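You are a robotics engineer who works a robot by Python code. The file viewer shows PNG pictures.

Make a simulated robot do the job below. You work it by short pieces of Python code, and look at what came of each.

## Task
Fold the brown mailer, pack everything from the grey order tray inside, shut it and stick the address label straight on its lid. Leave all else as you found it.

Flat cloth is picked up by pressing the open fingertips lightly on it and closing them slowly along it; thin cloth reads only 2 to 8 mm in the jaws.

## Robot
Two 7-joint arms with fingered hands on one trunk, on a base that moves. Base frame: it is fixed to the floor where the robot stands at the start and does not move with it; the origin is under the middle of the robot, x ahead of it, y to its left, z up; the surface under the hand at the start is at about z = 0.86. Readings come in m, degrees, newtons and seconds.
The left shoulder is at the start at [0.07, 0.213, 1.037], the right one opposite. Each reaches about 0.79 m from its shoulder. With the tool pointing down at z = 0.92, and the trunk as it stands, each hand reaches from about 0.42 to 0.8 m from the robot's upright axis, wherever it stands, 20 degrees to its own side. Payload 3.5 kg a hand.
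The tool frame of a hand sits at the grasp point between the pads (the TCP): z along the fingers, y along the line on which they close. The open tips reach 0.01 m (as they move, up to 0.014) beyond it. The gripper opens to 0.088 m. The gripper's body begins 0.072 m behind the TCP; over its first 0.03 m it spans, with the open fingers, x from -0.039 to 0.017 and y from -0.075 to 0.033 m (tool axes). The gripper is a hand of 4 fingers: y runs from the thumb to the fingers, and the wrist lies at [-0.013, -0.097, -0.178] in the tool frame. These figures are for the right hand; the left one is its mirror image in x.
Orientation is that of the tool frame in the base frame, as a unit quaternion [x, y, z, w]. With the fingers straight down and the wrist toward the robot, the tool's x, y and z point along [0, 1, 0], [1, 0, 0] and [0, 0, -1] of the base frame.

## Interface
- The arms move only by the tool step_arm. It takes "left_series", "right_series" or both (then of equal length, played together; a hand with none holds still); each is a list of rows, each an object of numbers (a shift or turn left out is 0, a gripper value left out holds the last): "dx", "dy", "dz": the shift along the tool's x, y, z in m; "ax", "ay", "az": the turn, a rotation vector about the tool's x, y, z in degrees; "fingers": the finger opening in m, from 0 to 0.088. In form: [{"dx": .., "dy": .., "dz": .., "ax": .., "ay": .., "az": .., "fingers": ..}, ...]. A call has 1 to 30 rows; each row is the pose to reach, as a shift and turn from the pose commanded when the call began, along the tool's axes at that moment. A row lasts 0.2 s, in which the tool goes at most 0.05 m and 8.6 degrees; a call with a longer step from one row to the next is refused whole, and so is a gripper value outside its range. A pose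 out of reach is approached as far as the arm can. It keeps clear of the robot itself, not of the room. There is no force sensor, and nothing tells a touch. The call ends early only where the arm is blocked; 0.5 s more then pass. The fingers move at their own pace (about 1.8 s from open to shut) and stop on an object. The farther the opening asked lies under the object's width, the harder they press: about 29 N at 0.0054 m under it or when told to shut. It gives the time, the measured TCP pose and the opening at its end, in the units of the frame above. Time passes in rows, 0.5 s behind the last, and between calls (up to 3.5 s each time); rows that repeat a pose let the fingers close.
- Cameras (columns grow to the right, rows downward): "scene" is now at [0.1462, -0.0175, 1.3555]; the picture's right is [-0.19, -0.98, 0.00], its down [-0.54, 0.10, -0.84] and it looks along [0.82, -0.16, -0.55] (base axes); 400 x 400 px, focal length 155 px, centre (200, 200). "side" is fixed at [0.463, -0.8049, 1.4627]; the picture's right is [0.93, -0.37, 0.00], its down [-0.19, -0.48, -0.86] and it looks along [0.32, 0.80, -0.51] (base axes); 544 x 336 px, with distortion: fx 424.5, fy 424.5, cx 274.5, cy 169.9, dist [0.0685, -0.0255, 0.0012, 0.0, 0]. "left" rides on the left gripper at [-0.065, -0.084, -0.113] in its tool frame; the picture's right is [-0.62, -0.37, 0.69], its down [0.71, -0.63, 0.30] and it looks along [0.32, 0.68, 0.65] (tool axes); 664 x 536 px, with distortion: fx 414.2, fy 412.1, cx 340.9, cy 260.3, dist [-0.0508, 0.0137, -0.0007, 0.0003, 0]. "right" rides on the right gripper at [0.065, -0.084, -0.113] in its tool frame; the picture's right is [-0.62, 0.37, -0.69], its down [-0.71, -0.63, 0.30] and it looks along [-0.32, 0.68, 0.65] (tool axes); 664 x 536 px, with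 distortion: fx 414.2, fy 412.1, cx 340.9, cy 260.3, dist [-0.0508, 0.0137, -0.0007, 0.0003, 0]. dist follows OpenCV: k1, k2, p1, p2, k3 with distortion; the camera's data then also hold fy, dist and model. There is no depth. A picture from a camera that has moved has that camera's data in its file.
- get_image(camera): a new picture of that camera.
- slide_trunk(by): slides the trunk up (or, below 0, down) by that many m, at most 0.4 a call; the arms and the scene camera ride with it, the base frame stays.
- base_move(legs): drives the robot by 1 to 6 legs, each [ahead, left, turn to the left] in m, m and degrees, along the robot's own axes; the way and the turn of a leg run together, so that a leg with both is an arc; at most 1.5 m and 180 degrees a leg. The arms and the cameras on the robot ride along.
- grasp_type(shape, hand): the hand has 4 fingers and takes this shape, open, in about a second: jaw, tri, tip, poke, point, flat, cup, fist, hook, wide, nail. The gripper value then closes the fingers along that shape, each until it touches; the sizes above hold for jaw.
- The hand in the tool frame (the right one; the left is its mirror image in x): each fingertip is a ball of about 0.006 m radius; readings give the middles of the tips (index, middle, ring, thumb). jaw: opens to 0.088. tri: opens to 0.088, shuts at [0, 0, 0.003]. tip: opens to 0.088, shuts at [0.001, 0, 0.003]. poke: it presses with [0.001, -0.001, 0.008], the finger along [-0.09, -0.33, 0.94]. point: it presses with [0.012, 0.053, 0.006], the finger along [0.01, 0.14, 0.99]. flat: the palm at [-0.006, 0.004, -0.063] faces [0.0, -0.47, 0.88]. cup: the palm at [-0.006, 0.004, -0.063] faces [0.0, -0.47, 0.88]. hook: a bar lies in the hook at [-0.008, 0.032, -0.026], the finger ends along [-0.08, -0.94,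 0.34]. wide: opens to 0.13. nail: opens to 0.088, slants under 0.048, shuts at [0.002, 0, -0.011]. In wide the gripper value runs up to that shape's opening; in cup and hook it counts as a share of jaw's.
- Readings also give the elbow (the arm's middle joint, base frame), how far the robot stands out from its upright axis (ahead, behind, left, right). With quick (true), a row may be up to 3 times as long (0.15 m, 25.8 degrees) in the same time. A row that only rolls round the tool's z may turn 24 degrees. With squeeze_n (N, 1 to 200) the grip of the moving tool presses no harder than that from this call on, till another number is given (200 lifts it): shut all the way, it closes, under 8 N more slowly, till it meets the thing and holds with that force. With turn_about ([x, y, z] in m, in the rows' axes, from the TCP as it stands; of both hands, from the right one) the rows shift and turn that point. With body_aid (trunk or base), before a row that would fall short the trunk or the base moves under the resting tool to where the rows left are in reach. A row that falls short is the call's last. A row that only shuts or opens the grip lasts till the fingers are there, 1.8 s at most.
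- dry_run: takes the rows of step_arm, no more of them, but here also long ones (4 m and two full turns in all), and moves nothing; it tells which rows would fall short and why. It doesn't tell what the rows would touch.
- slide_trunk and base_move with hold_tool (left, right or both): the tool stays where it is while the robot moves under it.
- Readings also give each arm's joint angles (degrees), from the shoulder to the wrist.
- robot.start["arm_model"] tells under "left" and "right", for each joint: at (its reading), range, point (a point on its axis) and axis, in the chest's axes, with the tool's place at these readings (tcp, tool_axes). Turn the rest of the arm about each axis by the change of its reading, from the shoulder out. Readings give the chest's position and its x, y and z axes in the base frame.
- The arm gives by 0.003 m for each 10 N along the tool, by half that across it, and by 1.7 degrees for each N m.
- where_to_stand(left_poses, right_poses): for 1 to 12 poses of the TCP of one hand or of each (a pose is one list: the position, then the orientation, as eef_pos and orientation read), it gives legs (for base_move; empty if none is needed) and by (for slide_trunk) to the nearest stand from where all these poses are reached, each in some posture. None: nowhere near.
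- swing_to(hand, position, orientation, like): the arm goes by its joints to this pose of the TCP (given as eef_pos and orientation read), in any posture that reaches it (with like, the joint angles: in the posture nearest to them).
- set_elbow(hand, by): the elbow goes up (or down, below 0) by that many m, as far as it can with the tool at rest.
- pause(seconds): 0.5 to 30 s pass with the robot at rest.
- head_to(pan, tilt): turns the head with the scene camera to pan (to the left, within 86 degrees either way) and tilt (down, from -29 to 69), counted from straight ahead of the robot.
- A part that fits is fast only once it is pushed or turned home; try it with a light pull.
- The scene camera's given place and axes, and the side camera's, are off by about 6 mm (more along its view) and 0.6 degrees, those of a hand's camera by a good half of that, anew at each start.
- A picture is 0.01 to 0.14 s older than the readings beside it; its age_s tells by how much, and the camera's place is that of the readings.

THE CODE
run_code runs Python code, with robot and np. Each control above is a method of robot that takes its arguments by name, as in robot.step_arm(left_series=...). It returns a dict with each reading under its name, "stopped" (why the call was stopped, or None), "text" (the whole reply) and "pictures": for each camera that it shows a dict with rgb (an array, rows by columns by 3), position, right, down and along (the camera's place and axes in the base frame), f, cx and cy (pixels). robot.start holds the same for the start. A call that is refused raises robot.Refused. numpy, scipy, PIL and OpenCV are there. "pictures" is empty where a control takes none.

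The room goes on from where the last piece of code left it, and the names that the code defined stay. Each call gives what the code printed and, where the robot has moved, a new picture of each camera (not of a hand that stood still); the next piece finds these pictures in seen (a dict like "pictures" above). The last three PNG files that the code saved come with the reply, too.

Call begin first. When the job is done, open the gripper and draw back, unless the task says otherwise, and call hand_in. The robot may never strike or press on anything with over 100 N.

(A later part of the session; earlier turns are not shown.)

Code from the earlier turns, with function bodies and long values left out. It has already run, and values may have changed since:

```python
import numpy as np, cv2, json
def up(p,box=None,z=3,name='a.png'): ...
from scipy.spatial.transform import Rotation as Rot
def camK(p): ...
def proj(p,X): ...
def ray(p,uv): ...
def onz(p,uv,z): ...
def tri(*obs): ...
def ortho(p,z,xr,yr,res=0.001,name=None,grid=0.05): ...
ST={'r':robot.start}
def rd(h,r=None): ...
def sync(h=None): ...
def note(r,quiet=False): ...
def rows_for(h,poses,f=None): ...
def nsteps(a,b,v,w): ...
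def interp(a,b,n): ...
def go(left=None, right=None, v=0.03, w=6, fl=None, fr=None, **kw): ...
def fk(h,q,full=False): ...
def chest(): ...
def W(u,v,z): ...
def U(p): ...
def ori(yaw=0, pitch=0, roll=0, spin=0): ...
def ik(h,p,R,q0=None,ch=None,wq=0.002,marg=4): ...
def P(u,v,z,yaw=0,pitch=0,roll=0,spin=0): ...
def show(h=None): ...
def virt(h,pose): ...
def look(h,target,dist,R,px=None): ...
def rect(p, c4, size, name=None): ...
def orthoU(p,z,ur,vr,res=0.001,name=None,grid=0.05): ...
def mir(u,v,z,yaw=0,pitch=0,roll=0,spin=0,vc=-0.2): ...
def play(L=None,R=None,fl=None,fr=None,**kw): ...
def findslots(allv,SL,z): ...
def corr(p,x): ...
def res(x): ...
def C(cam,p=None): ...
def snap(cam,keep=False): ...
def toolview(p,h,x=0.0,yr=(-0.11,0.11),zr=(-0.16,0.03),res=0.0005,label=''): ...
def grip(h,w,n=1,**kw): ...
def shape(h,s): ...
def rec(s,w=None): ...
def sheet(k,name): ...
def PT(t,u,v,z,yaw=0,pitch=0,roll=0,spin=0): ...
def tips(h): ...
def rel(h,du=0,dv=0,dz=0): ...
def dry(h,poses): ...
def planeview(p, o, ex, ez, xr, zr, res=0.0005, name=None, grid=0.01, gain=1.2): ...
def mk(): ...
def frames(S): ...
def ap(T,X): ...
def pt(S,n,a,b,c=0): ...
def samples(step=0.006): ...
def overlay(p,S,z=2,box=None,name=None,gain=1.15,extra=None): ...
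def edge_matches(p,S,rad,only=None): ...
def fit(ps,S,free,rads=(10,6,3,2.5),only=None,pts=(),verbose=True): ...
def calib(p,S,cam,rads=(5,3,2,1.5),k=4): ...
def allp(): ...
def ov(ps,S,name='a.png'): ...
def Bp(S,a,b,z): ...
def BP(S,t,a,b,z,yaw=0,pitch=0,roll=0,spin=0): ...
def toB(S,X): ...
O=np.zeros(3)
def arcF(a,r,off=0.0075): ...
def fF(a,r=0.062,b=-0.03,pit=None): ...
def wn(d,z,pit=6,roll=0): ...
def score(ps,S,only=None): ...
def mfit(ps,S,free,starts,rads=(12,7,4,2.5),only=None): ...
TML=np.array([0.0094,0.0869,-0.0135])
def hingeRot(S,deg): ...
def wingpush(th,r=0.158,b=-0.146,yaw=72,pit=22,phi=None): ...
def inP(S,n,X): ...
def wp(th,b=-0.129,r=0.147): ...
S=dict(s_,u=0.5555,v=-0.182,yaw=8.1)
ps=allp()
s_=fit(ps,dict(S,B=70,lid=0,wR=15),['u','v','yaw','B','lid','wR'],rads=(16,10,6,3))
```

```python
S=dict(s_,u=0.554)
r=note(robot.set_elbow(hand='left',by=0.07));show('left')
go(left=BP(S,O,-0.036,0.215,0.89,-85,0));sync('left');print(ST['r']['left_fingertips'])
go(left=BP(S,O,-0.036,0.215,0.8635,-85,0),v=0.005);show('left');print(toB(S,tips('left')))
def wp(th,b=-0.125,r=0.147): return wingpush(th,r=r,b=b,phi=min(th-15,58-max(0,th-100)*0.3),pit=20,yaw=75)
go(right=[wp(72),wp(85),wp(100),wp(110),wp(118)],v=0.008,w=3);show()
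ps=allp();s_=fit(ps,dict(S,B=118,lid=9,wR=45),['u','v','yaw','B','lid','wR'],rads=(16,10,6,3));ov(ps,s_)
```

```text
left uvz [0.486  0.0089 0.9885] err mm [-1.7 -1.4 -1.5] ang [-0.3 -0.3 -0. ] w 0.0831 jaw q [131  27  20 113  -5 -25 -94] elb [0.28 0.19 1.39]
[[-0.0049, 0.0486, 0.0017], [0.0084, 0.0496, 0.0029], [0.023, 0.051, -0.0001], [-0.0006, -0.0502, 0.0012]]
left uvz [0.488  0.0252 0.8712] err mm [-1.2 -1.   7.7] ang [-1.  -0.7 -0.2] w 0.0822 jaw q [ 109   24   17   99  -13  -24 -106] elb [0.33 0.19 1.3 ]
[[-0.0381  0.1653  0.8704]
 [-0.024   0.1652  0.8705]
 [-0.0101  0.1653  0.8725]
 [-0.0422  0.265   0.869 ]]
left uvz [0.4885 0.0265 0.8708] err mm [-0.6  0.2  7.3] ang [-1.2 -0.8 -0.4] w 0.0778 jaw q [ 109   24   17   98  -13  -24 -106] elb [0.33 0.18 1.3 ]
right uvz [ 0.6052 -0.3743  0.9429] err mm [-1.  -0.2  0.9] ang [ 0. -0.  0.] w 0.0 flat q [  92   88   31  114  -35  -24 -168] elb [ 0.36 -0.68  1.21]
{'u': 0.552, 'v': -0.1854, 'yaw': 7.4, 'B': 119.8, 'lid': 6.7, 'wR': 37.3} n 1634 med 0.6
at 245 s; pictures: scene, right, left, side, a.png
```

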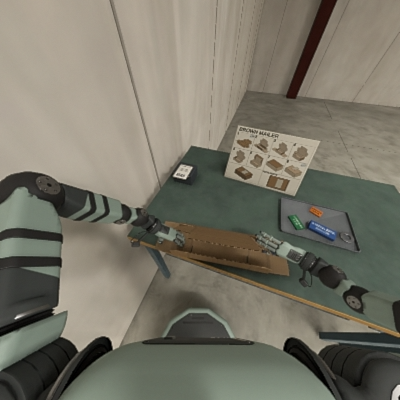

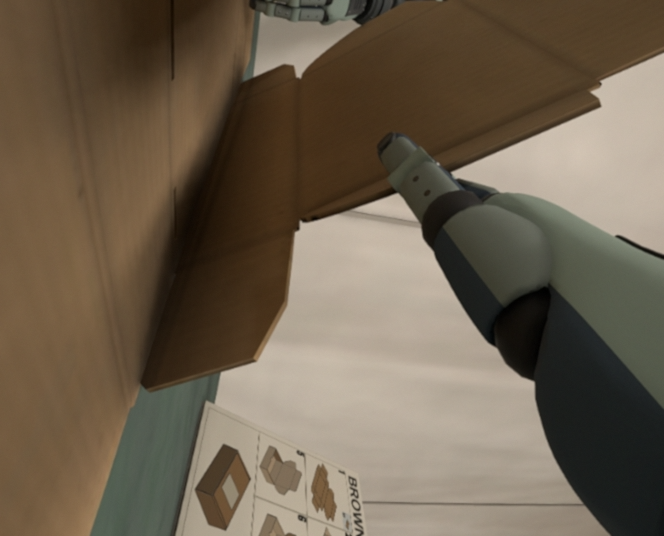

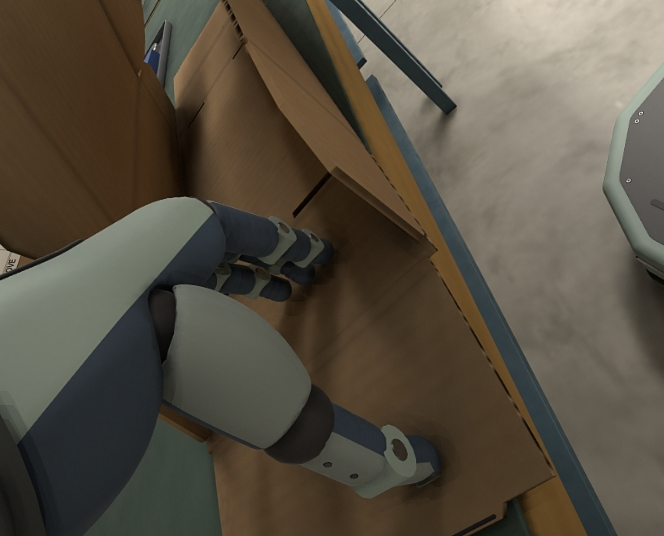

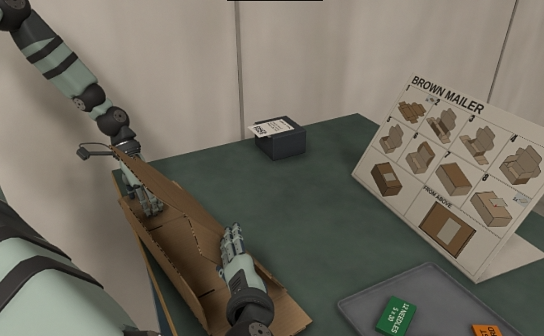

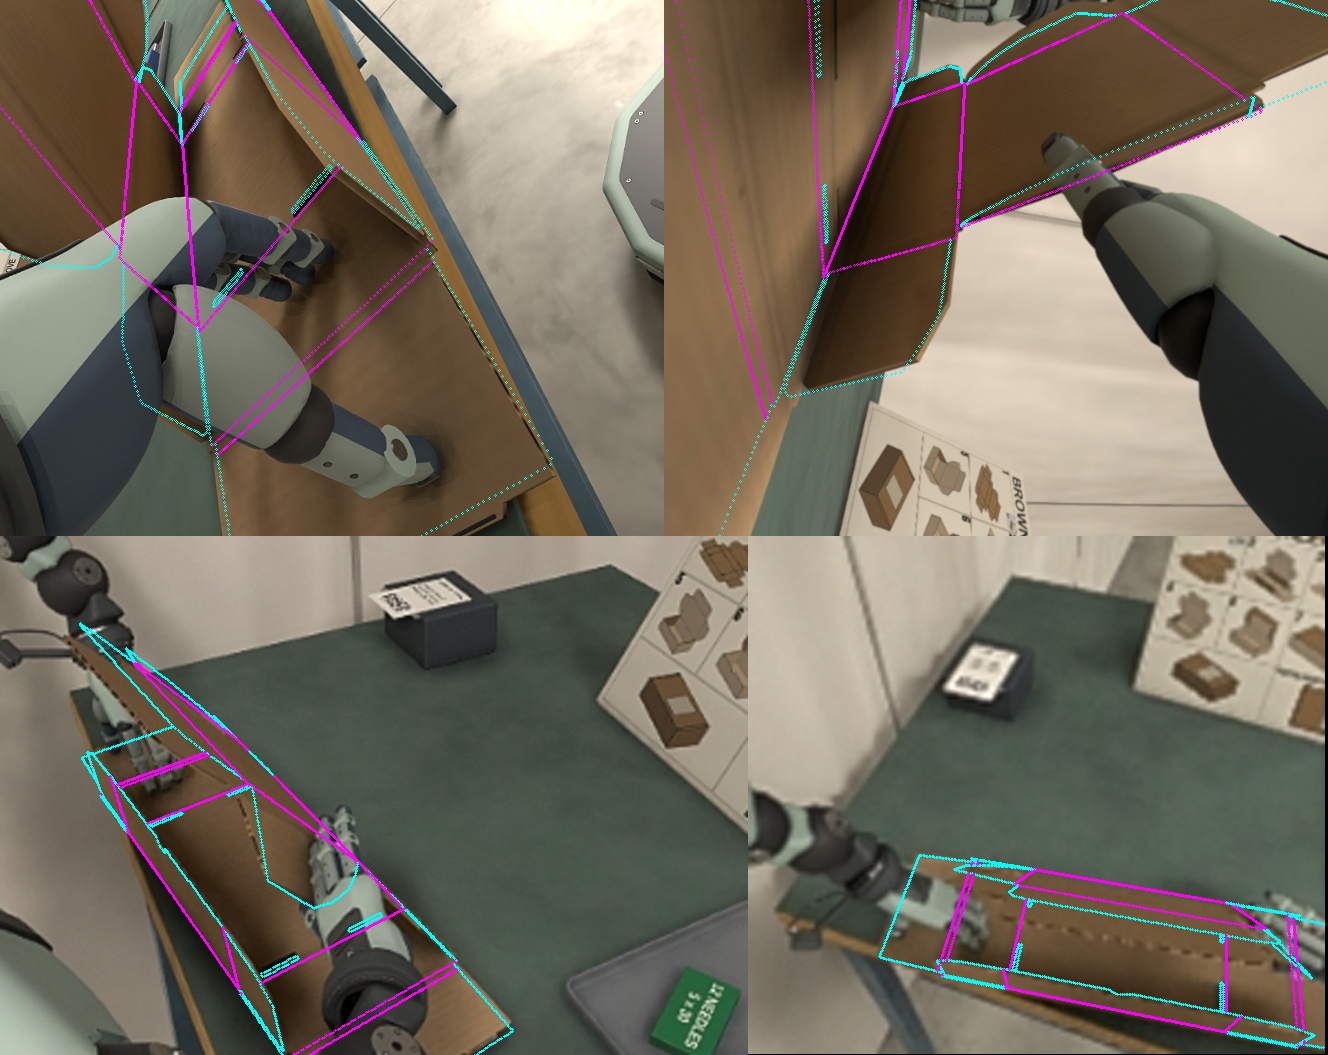

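```python
S=dict(s_)
print(toB(S,U(virt('right',wp(133))['position'])))
go(right=[wp(126),wp(133)],v=0.006,w=3);note(robot.pause(seconds=1));show()
ps=allp();s_=fit(ps,dict(S,B=134,lid=10),['u','v','yaw','B','lid','wR'],rads=(16,10,6,3));ov(ps,s_,'b.png')
go(right=[wp(118),wp(100),wp(85),wp(72)],v=0.012,w=4)
ps=allp();s_=fit(ps,dict(s_,B=88,lid=0,wR=25),['u','v','yaw','B','lid','wR'],rads=(16,10,6,3));ov(ps,s_)
```

```text
[-0.1282 -0.2933  0.9003]
left uvz [0.4884 0.0262 0.871 ] err mm [-0.8 -0.   7.5] ang [-1.2 -0.8 -0.4] w 0.0777 jaw q [ 109   24   18   98  -13  -24 -106] elb [0.33 0.19 1.3 ]
right uvz [ 0.5661 -0.3841  0.9195] err mm [-1.9 -1.7  0.9] ang [0.4 0.1 0. ] w 0.0806 flat q [  89   92   28  116  -35  -25 -169] elb [ 0.35 -0.69  1.21]
{'u': 0.5509, 'v': -0.1837, 'yaw': 6.6, 'B': 135.7, 'lid': 9.0, 'wR': 23.3} n 1514 med 0.63
{'u': 0.5518, 'v': -0.1864, 'yaw': 6.6, 'B': 94.9, 'lid': -19.3, 'wR': 42.1} n 1237 med 0.65
at 257 s; pictures: scene, right, side, b.png, a.png
```

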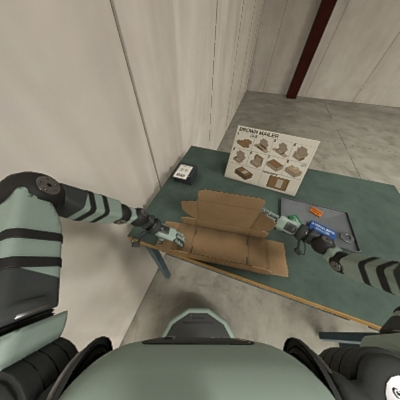

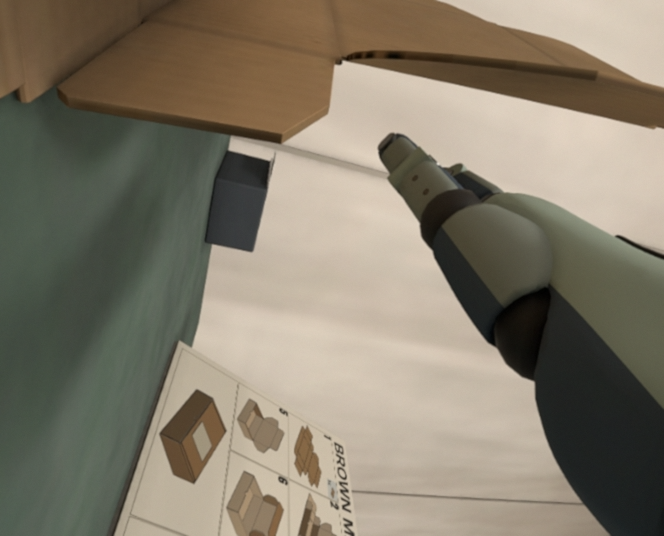

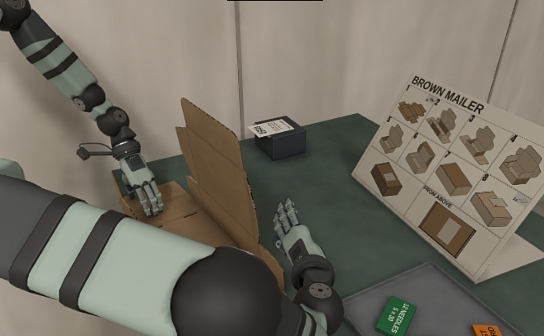

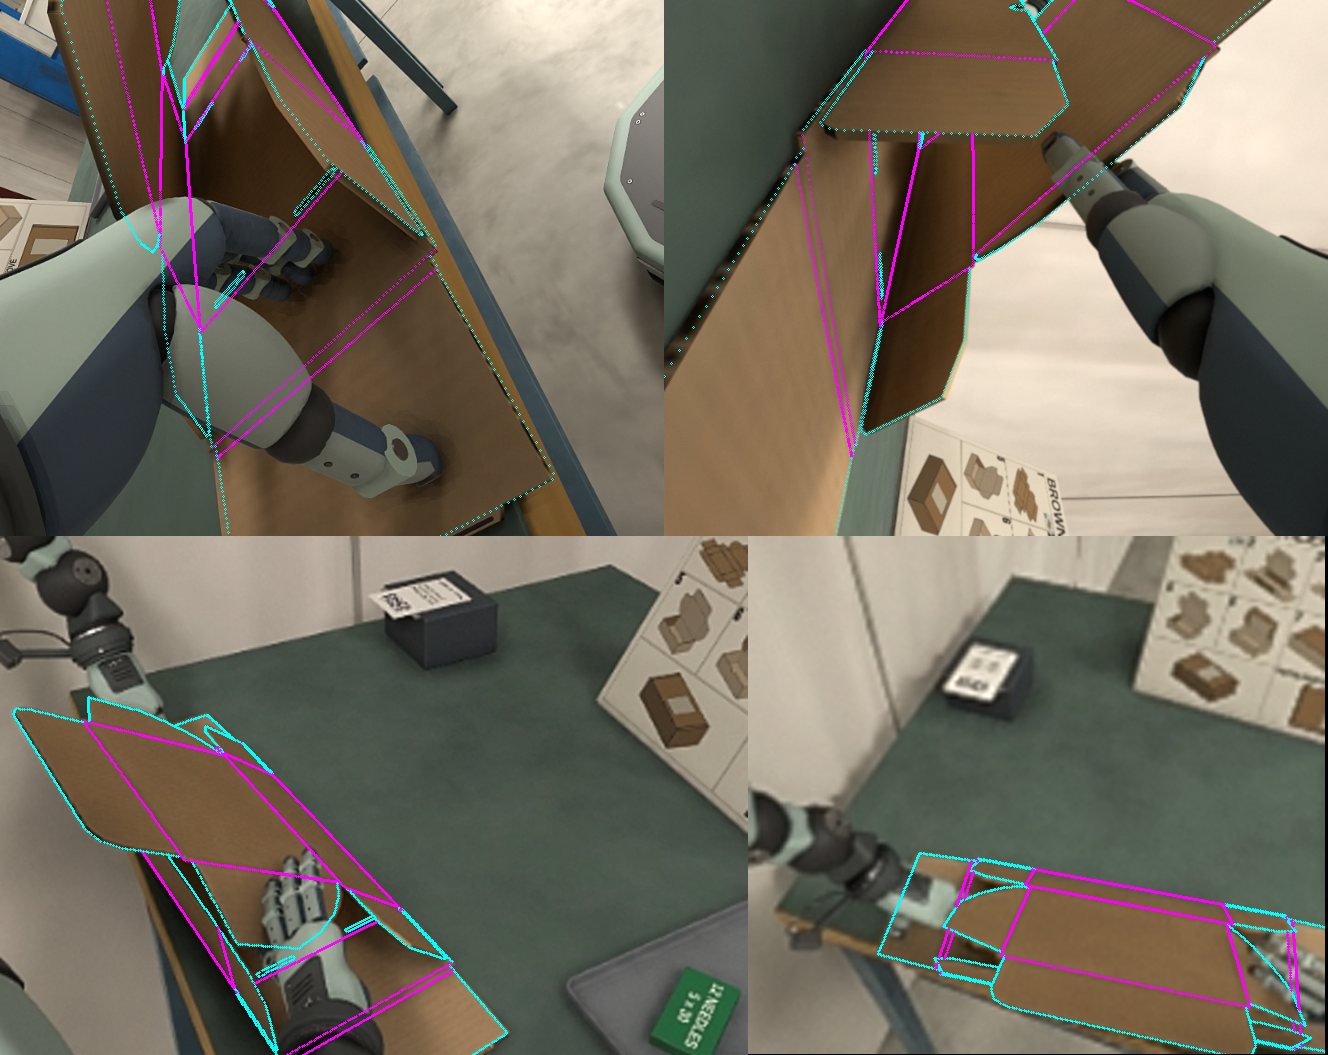

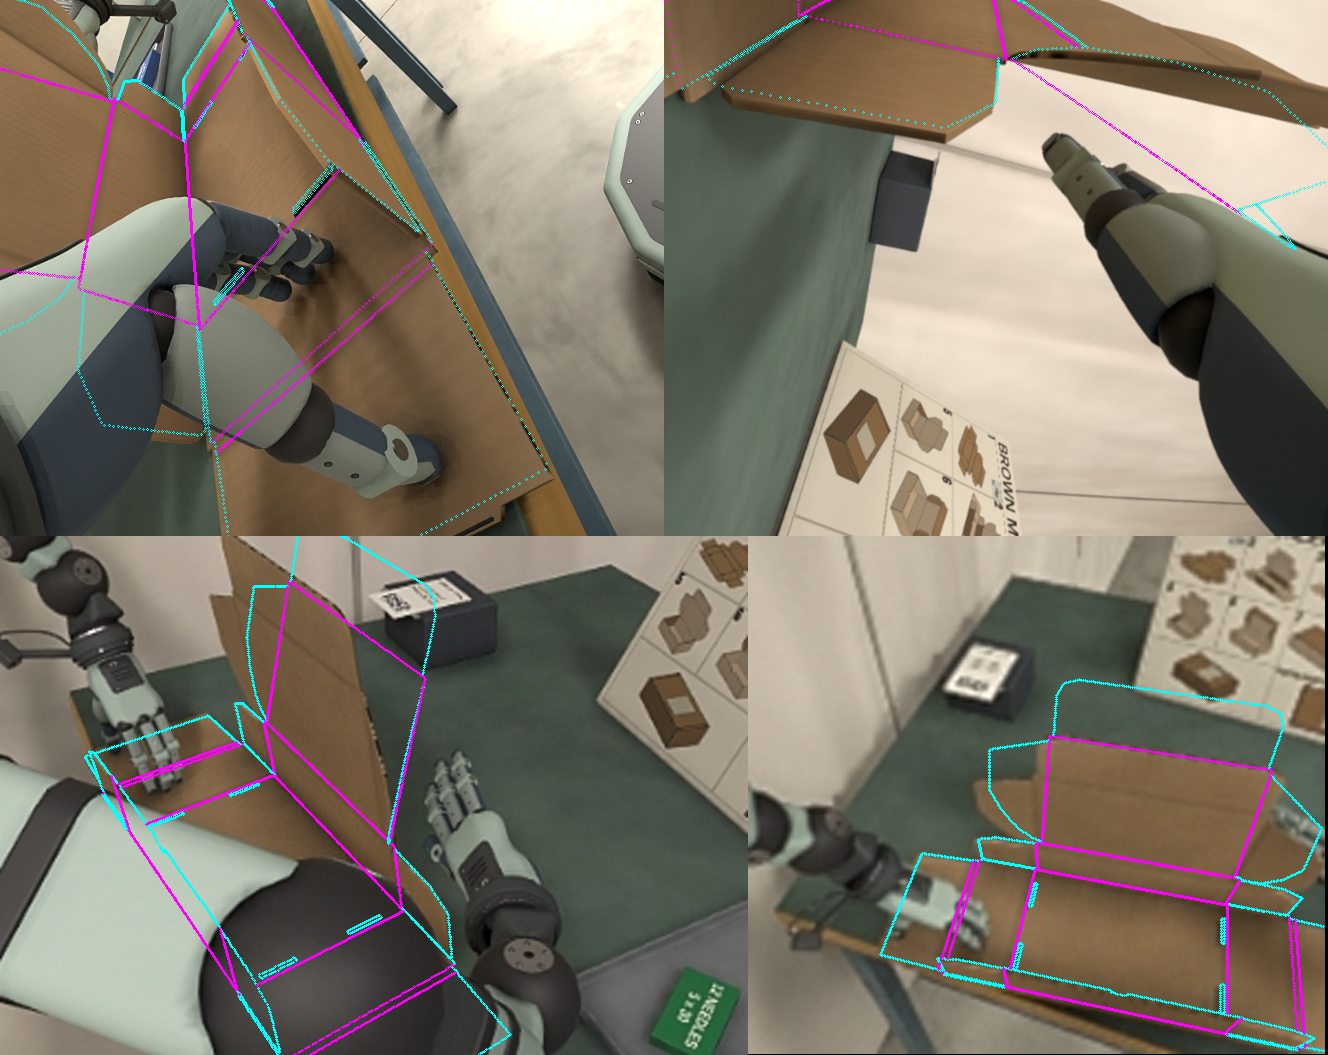

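```python
S=dict(s_,B=95,lid=0,wR=25,u=0.552,v=-0.185,yaw=6.6)
go(right=[wp(70,b=-0.22),BP(S,O,0.08,-0.33,1.0,65,10,-10),BP(S,O,0.0,-0.27,1.02,65,0,0)]);shape('right','jaw');show()
ps=allp();S=fit(ps,S,['u','v','yaw','F','B','lid','wR','wL','tuck','eFL','eFR','eBL','eBR'],rads=(10,6,3));ov(ps,S)
```

```text
left uvz [0.4892 0.0262 0.8709] err mm [ 0.1 -0.   7.4] ang [-1.3 -0.8 -0.3] w 0.0775 jaw q [ 109   24   18   98  -13  -24 -106] elb [0.33 0.18 1.3 ]
right uvz [ 0.5828 -0.451   1.02  ] err mm [-0.2  2.2  0. ] ang [-0.1  0.1 -0. ] w 0.0837 jaw q [ 127   96   63  117   68  -19 -116] elb [ 0.34 -0.69  1.22]
{'u': 0.551, 'v': -0.1839, 'yaw': 6.7, 'F': 84.6, 'B': 94.9, 'lid': 1.4, 'wR': 22.9, 'wL': 3.6, 'tuck': 1.5, 'eFL': 0.4, 'eFR': -0.5, 'eBL': -0.3, 'eBR': -1.0} n 1644 med 0.68
at 264 s; pictures: scene, right, side, a.png
```

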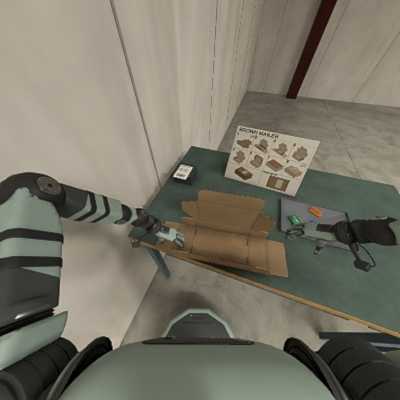

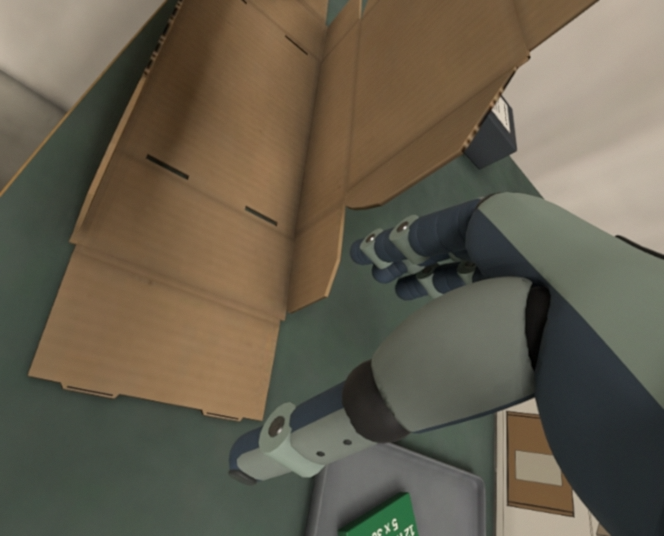

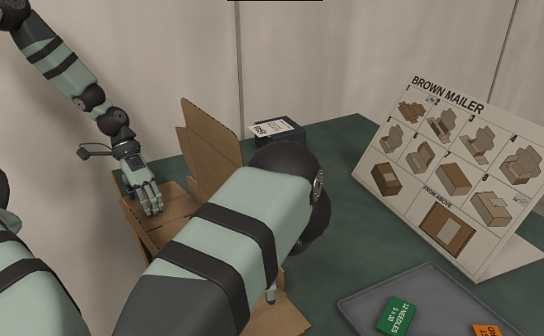

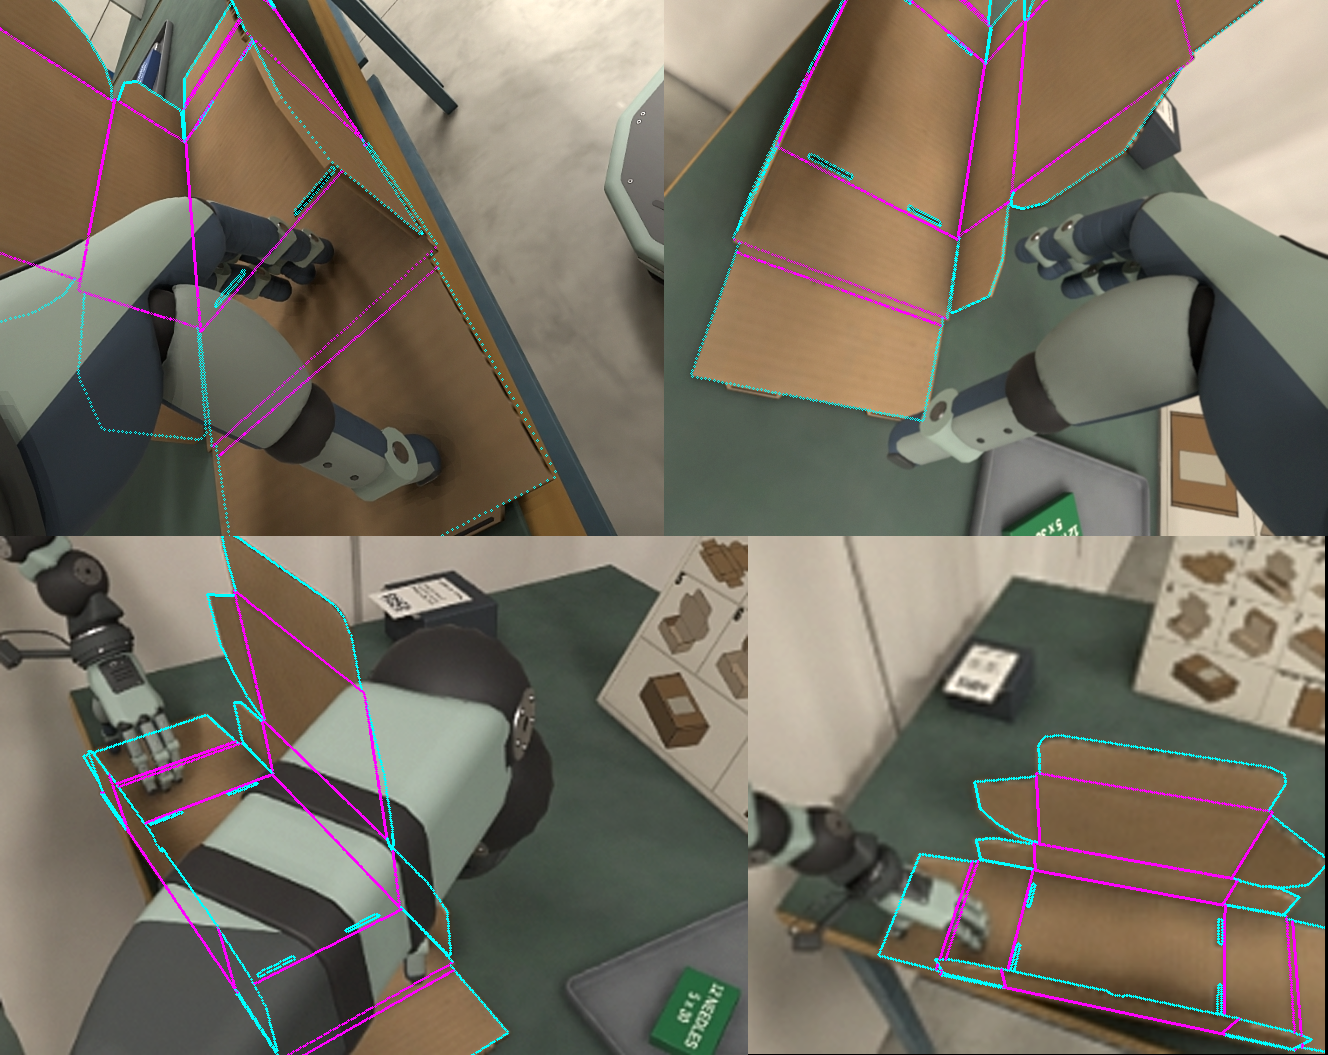

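```python
S.update(wL=0,tuck=0,eFL=0,eFR=0,eBL=0,eBR=0)
shape('right','point');TP=np.array(ST['r']['right_fingertips'][0]);print(TP)
print(toB(S,pt(S,'wR',0.24,-0.168,0.008)))
def wq(a,z=1.014,b=-0.163): return BP(S,TP,a,b,z,45,25)
go(right=[BP(S,TP,-0.01,-0.22,1.014,55,15),wq(0.02)]);sync('right')
go(right=[wq(0.06,b=-0.167),wq(0.11,1.012,b=-0.167)],v=0.008);show()
ps=allp();s_=fit(ps,dict(S,B=83,lid=-4,wR=-5),['u','v','yaw','B','lid','wR'],rads=(16,10,6,3));ov(ps,s_,'b.png')
go(right=[wq(0.06,b=-0.167),wq(0.02)],v=0.012)
ps=allp();s_=fit(ps,dict(s_,B=92,lid=0,wR=12),['u','v','yaw','B','lid','wR'],rads=(16,10,6,3));ov(ps,s_)
```

```text
[0.0108 0.0535 0.0013]
[ 0.0351 -0.1606  1.0182]
left uvz [0.4892 0.0261 0.8708] err mm [ 0.  -0.1  7.3] ang [-1.3 -0.8 -0.3] w 0.0775 jaw q [ 109   24   18   98  -13  -24 -106] elb [0.33 0.18 1.29]
right uvz [ 0.6565 -0.3801  0.9923] err mm [-1.3  2.   1.7] ang [-0.  -0.2  0.1] w 0.0805 point q [ 146  101   22  117   23   -4 -108] elb [ 0.34 -0.69  1.18]
{'u': 0.5509, 'v': -0.1831, 'yaw': 6.9, 'B': 71.9, 'lid': -1.8, 'wR': 18.8} n 1741 med 0.71
{'u': 0.5513, 'v': -0.1828, 'yaw': 6.8, 'B': 84.1, 'lid': -2.1, 'wR': 20.5} n 1875 med 0.7
at 277 s; pictures: scene, right, side, b.png, a.png
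```

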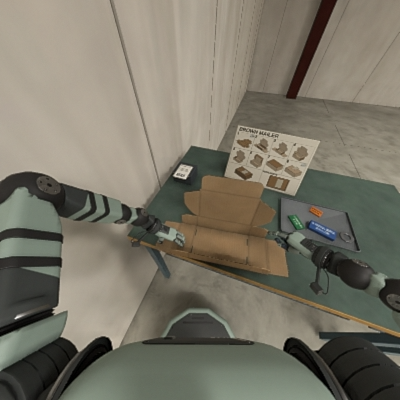

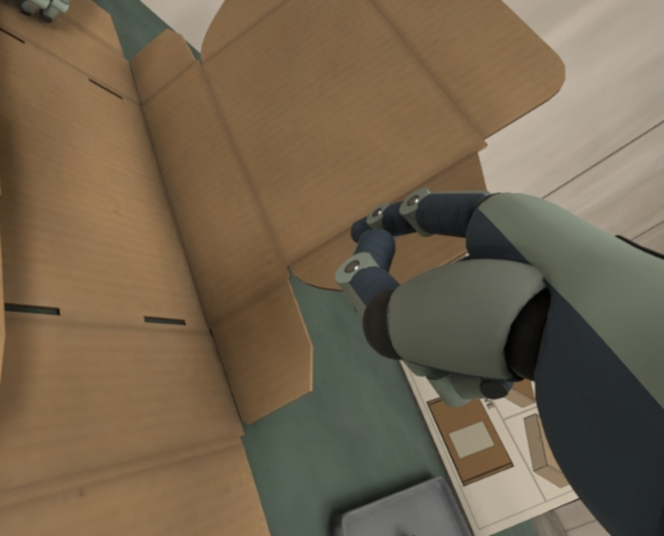

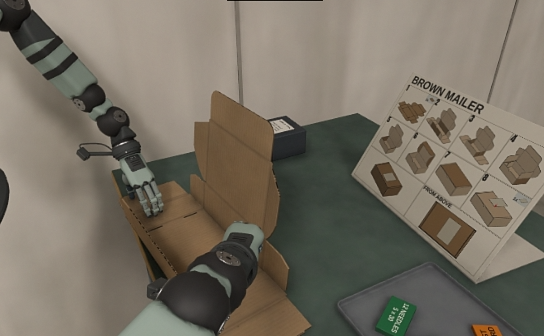

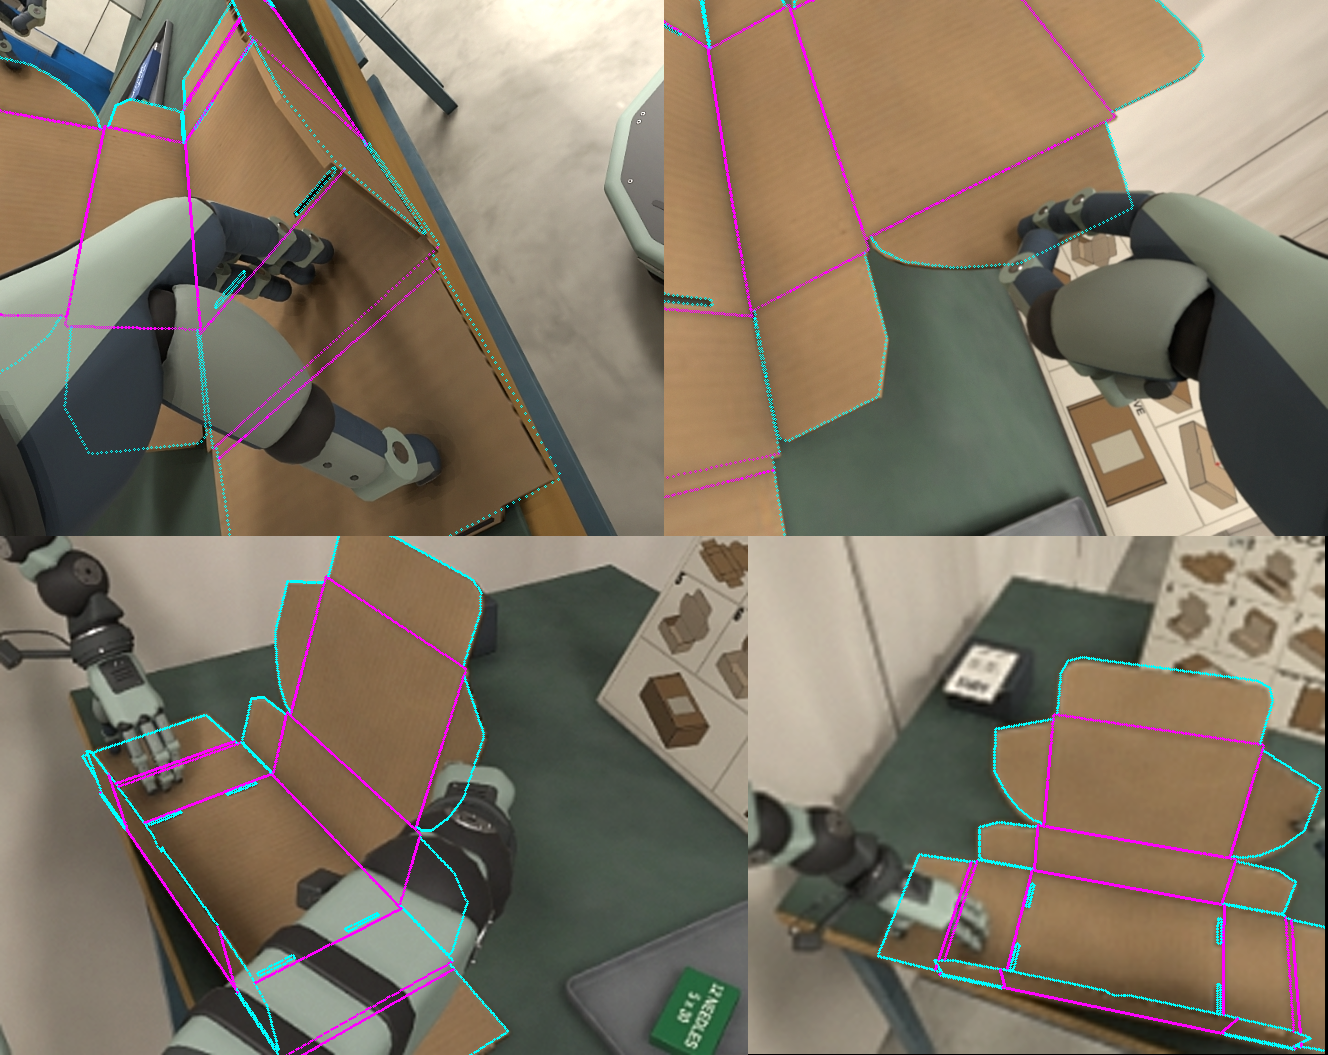

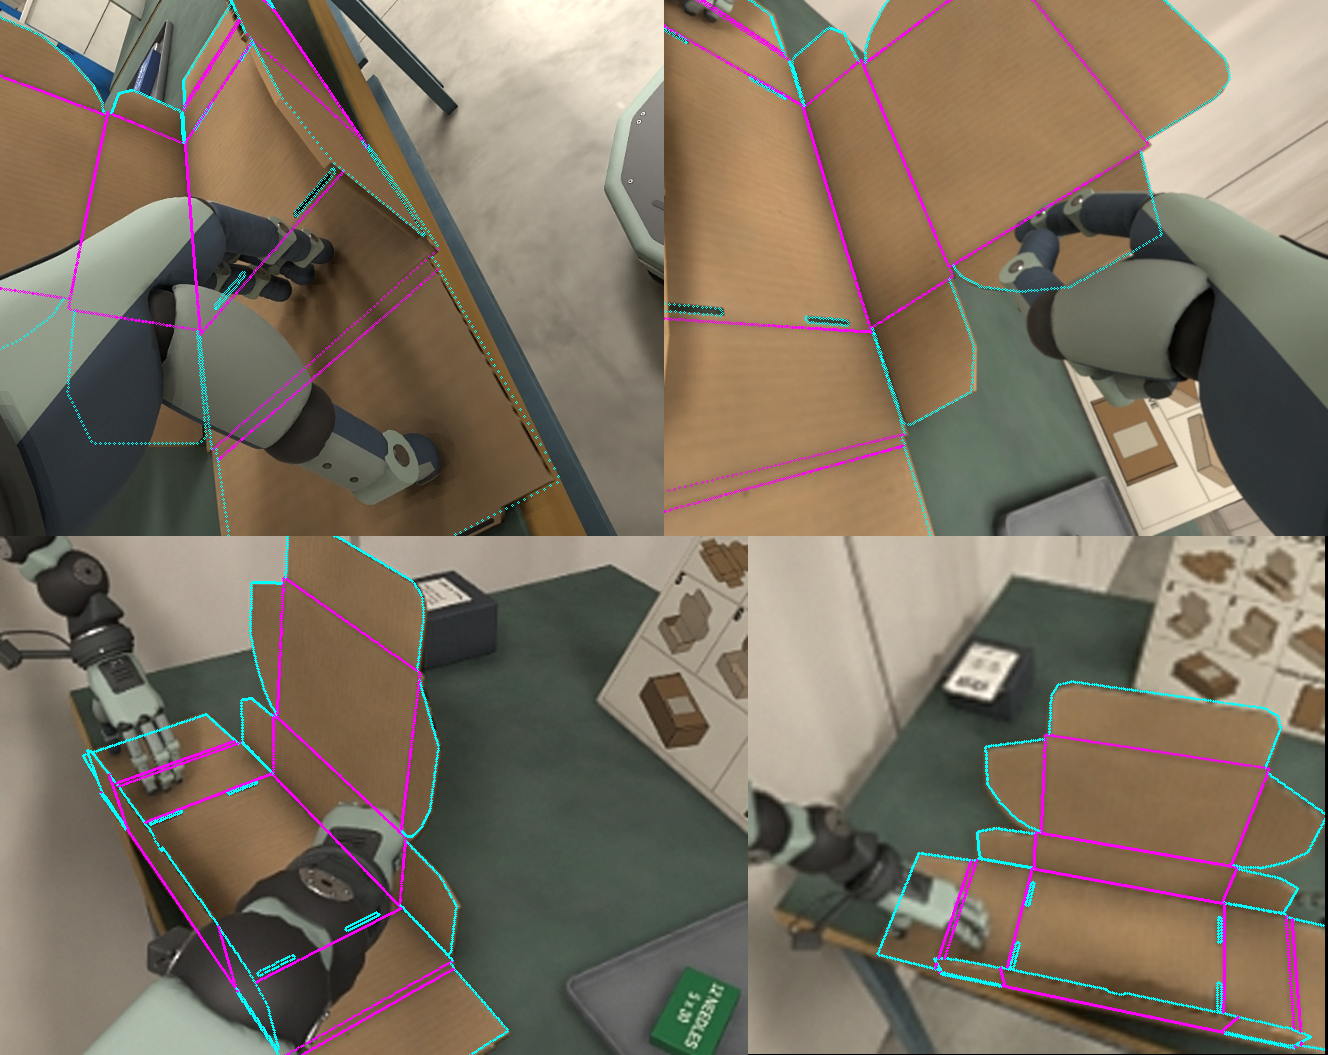

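```python
S=dict(s_)
go(left=rel('left',dz=0.03),v=0.01);grip('left',0.06)
go(left=[BP(S,O,-0.01,0.19,0.95,-80),BP(S,O,0.02,0.05,0.93,-75),BP(S,O,0.02,0.04,0.89,-75)],right=[BP(S,TP,-0.02,-0.2,1.02,45,25),BP(S,TP,-0.12,-0.15,0.99,45,25),BP(S,TP,-0.115,-0.1,0.925,45,25)]);sync()
go(left=BP(S,O,0.02,0.04,0.866,-75),v=0.005);show()
def fF(a,r=0.062,b=-0.07):
    u,z=arcF(a,r);return BP(S,TP,u,b,z,42,35-a/6)
go(right=[fF(a) for a in(75,90,105,118,127,134)],v=0.007);note(robot.pause(seconds=1));show();print(toB(S,tips('right')[0]))
ps=allp();s_=fit(ps,dict(S,F=132),['u','v','yaw','F','B'],rads=(14,8,4,3))
go(right=[fF(a) for a in(118,100,85,72)],v=0.012)
ps=allp();S=fit(ps,dict(s_,F=93),['u','v','yaw','F','B'],rads=(10,6,4,3));ov(ps,S)
```

```text
TEXT: ['right hand out of reach, approached as far as the arm can: row 6 (row 6: joint 4 at its end (1 is at the shoulder); short by 0.018 m and 0.0 degrees)']
Traceback (most recent call last):
  File "code55", line 4, in <module>
    go(left=[BP(S,O,-0.01,0.19,0.95,-80),BP(S,O,0.02,0.05,0.93,-75),BP(S,O,0.02,0.04,0.89,-75)],right=[BP(S,TP,-0.02,-0.2,1.02,45,25),BP(S,TP,-0.12,-0.15,0.99,45,25),BP(S,TP,-0.115,-0.1,0.925,45,25)]);sync()
    ~~^^^^^^^^^^^^^^^^^^^^^^^^^^^^^^^^^^^^^^^^^^^^^^^^^^^^^^^^^^^^^^^^^^^^^^^^^^^^^^^^^^^^^^^^^^^^^^^^^^^^^^^^^^^^^^^^^^^^^^^^^^^^^^^^^^^^^^^^^^^^^^^^^^^^^^^^^^^^^^^^^^^^^^^^^^^^^^^^^^^^^^^^^^^^^^^^^^
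  File "code4", line 43, in go
    return play(L or None,Rr or None,fl,fr,**kw)
  File "code15", line 19, in play
    raise RuntimeError('move cut short')
RuntimeError: move cut short
at 284 s; pictures: scene, right, left, side
```

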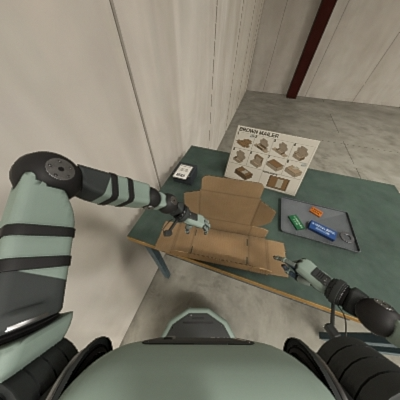

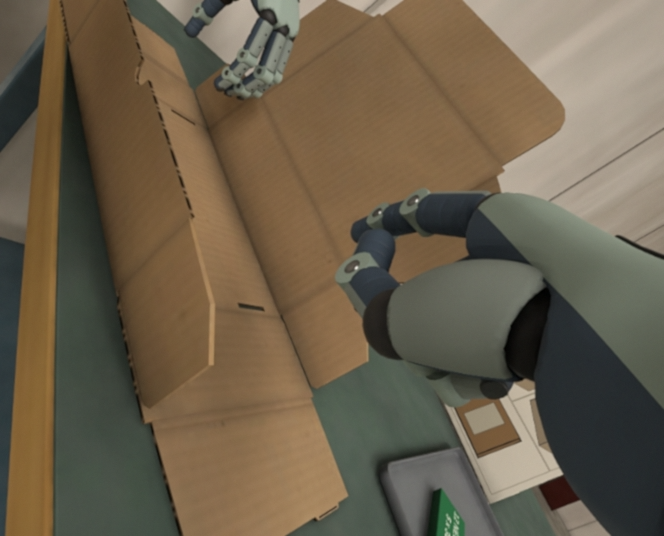

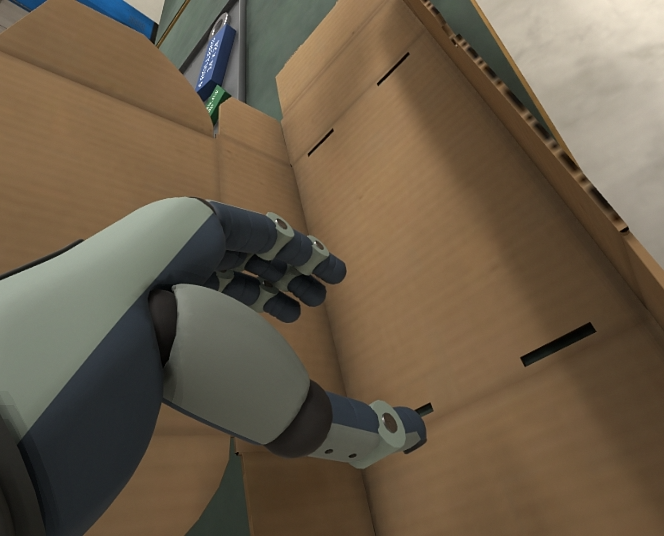

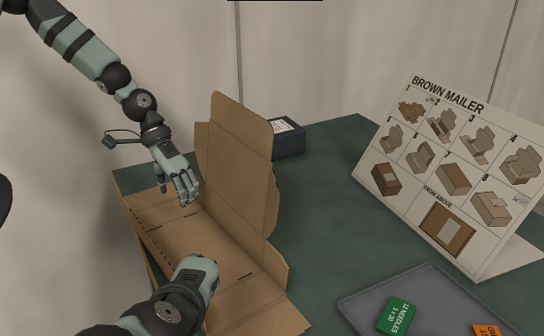

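```python
def stand(u,v,yaw,hold=None):
    x,y,hd=ST['r']['robot x, y, heading'];tgt=W(u,v,0)[:2];dh=6.5+yaw-hd
    d=Rot.from_euler('z',-hd,degrees=True).apply([tgt[0]-x,tgt[1]-y,0])
    legs=[]
    if np.linalg.norm(d)>0.005: legs.append([float(d[0]),float(d[1]),0])
    if abs(dh)>1: legs.append([0,0,float(dh)])
    kw={'hold_tool':hold} if hold else {}
    r=note(robot.base_move(legs=legs,**kw));note(robot.pause(seconds=1.5));sync()
    x,y,hd=ST['r']['robot x, y, heading'];print('stand',U([x,y,0])[:2],hd-6.5,r['stands out'])
_go=go
def go(left=None,right=None,check=True,**kw):
    if check:
        a={}
        for h,w in(('left',left),('right',right)):
            if w is not None: a[h+'_series']=rows_for(h,w if isinstance(w,list) else [w])
        if all(len(x)<=30 for x in a.values()):
            t=robot.dry_run(**a)['text']
            if 'every row is in reach' not in t: print(t);raise RuntimeError('dry run says no')
    r=_go(left,right,**kw)
    el=U(ST['r']['left_elbow'])
    if el[1]>0.235: print('WARN left elbow v',el)
    return r
stand(0.05,-0.243,6.8,'both');note(robot.head_to(pan=0,tilt=50));show()
```

```text
stand [ 0.0482 -0.2418] 6.699999999999999 [0.555, 0.265, 0.391, 0.57]
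left uvz [ 0.5441 -0.0741  0.9384] err mm [0.  0.1 0. ] ang [0. 0. 0.] w 0.0622 jaw q [117  24  24  94  -6 -22 -85] elb [0.34 0.11 1.33]
right uvz [ 0.4869 -0.4103  0.9838] err mm [0. 0. 0.] ang [0. 0. 0.] w 0.0805 point q [ 160  109   11  131   33    2 -112] elb [ 0.17 -0.73  1.13]
at 290 s; pictures: scene, side
```

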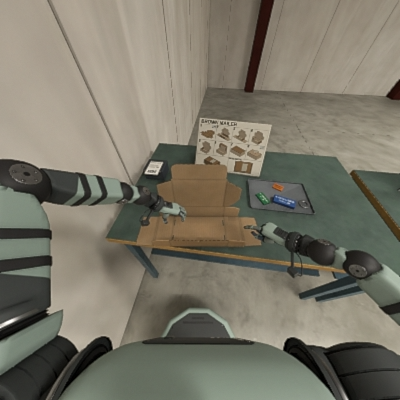

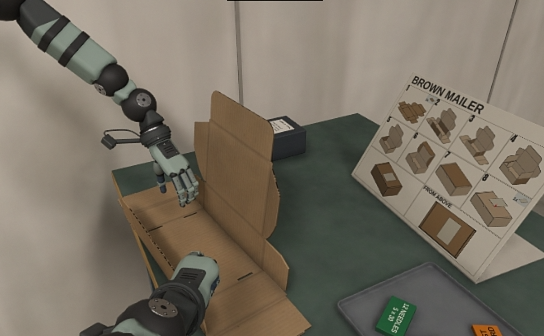

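```python
r=note(robot.set_elbow(hand='right',by=0.22));show('right')
go(left=[BP(S,O,0.02,0.05,0.93,-75),BP(S,O,0.02,0.04,0.89,-75)],right=[BP(S,TP,-0.12,-0.15,0.98,45,20),BP(S,TP,-0.115,-0.1,0.925,45,22)]);sync()
go(left=BP(S,O,0.02,0.04,0.866,-75),v=0.005);show()
def fF(a,r=0.062,b=-0.07):
    u,z=arcF(a,r);return BP(S,TP,u,b,z,42,35-a/6)
go(right=[fF(a) for a in(75,90,105,118,127,134)],v=0.007);note(robot.pause(seconds=1));show();print(toB(S,tips('right')[0]))
ps=allp();s_=fit(ps,dict(S,F=132),['u','v','yaw','F','B'],rads=(14,8,4,3))
go(right=[fF(a) for a in(118,100,85,72)],v=0.012)
ps=allp();S=fit(ps,dict(s_,F=93),['u','v','yaw','F','B'],rads=(10,6,4,3));ov(ps,S)
```

```text
right uvz [ 0.4868 -0.4109  0.9835] err mm [-0.1 -0.7 -0.3] ang [0. 0. 0.] w 0.0805 point q [ 143   92   12  130   11    1 -110] elb [ 0.2  -0.74  1.21]
left uvz [ 0.5696 -0.1424  0.8724] err mm [ 3.2 -1.7  6.4] ang [-0.1 -0.7  0.3] w 0.0609 jaw q [102  12  28  81  -7 -16 -80] elb [0.38 0.06 1.27]
right uvz [ 0.4258 -0.3429  0.9048] err mm [ 0.1  0.2 -1. ] ang [ 0.1 -0.   0. ] w 0.0805 point q [ 164  120  -16  135   23   21 -130] elb [ 0.16 -0.7   1.08]
right hand would fall short: row 2, 3, 4, 5, 6 (row 2: joint 1, 2 at its end (1 is at the shoulder); short by 0.003 m and 0.0 degrees; another posture of the arm reaches the last pose; with body_aid the robot looks for a place from which the rows are in reach)
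right fingertips at the last pose, as now bent (base frame): [[0.544, -0.197, 0.914], [0.522, -0.264, 0.946], [0.531, -0.274, 0.951], [0.524, -0.22, 0.928]]
Traceback (most recent call last):
  File "code57", line 7, in <module>
    go(right=[fF(a) for a in(75,90,105,118,127,134)],v=0.007);note(robot.pause(seconds=1));show();print(toB(S,tips('right')[0]))
    ~~^^^^^^^^^^^^^^^^^^^^^^^^^^^^^^^^^^^^^^^^^^^^^^^^^^^^^^^
  File "code56", line 19, in go
    if 'every row is in reach' not in t: print(t);raise RuntimeError('dry run says no')
                                                  ^^^^^^^^^^^^^^^^^^^^^^^^^^^^^^^^^^^^^
RuntimeError: dry run says no
at 296 s; pictures: scene, right, left, side
```

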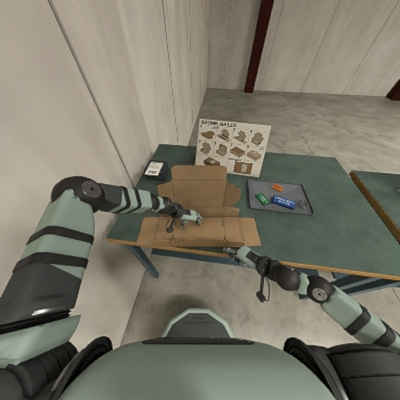

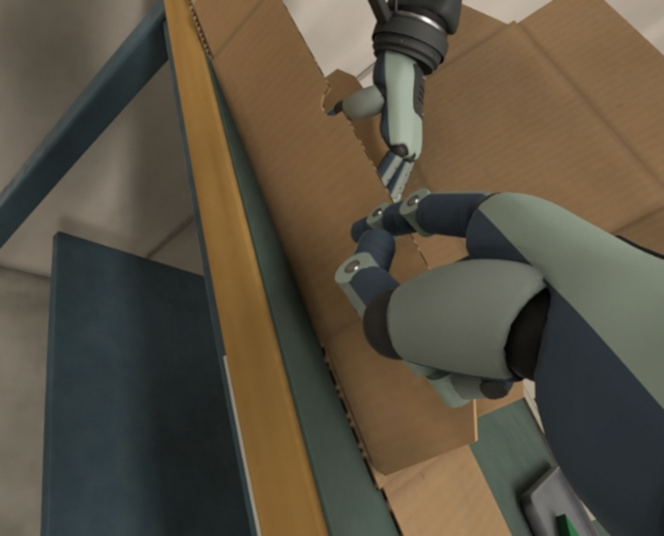

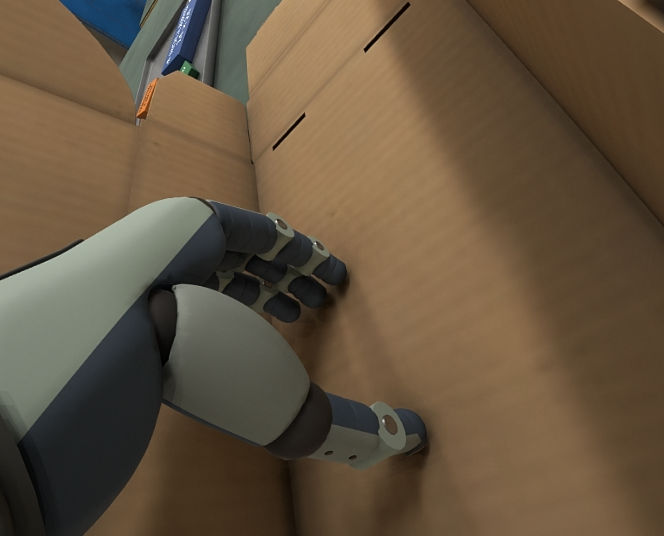

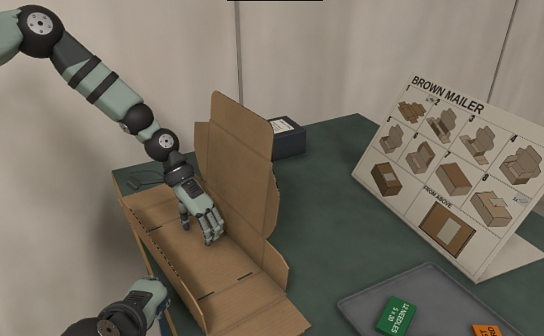

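```python
go(right=[BP(S,TP,-0.12,-0.2,0.99,45,20),BP(S,O,-0.03,-0.42,1.05,40,10)]);show('right')
def swing(h,pose,like):
    r=note(robot.swing_to(hand=h,position=[float(x) for x in pose[0]],orientation=[float(x) for x in pose[1].as_quat()],like=[float(x) for x in like]));sync(h);show(h)
q=BP(S,O,-0.02,-0.40,1.05,40,10);o=ik('right',*q,[110,45,45,110,10,0,-70]);print(o)
swing('right',q,o[0])
```

```text
right uvz [ 0.5718 -0.6024  1.0469] err mm [ 0.3  0.9 -3.1] ang [ 0.2  0.  -0.3] w 0.0805 point q [ 132   86   52   93   50  -26 -112] elb [ 0.22 -0.73  1.25]
(array([ 131.0955,   83.0673,   49.5258,   94.6965,   45.9371,  -24.758 , -108.1863]), np.float64(3.0554084780702165e-05), np.float64(0.005064738332719445), array([ 0.232 , -0.73  ,  1.2572]))
right uvz [ 0.5786 -0.5819  1.0487] err mm [0. 0. 0.] ang [0. 0. 0.] w 0.0805 point q [ 131   84   51   96   47  -24 -108] elb [ 0.23 -0.73  1.25]
at 300 s; pictures: scene, right, left, side
```

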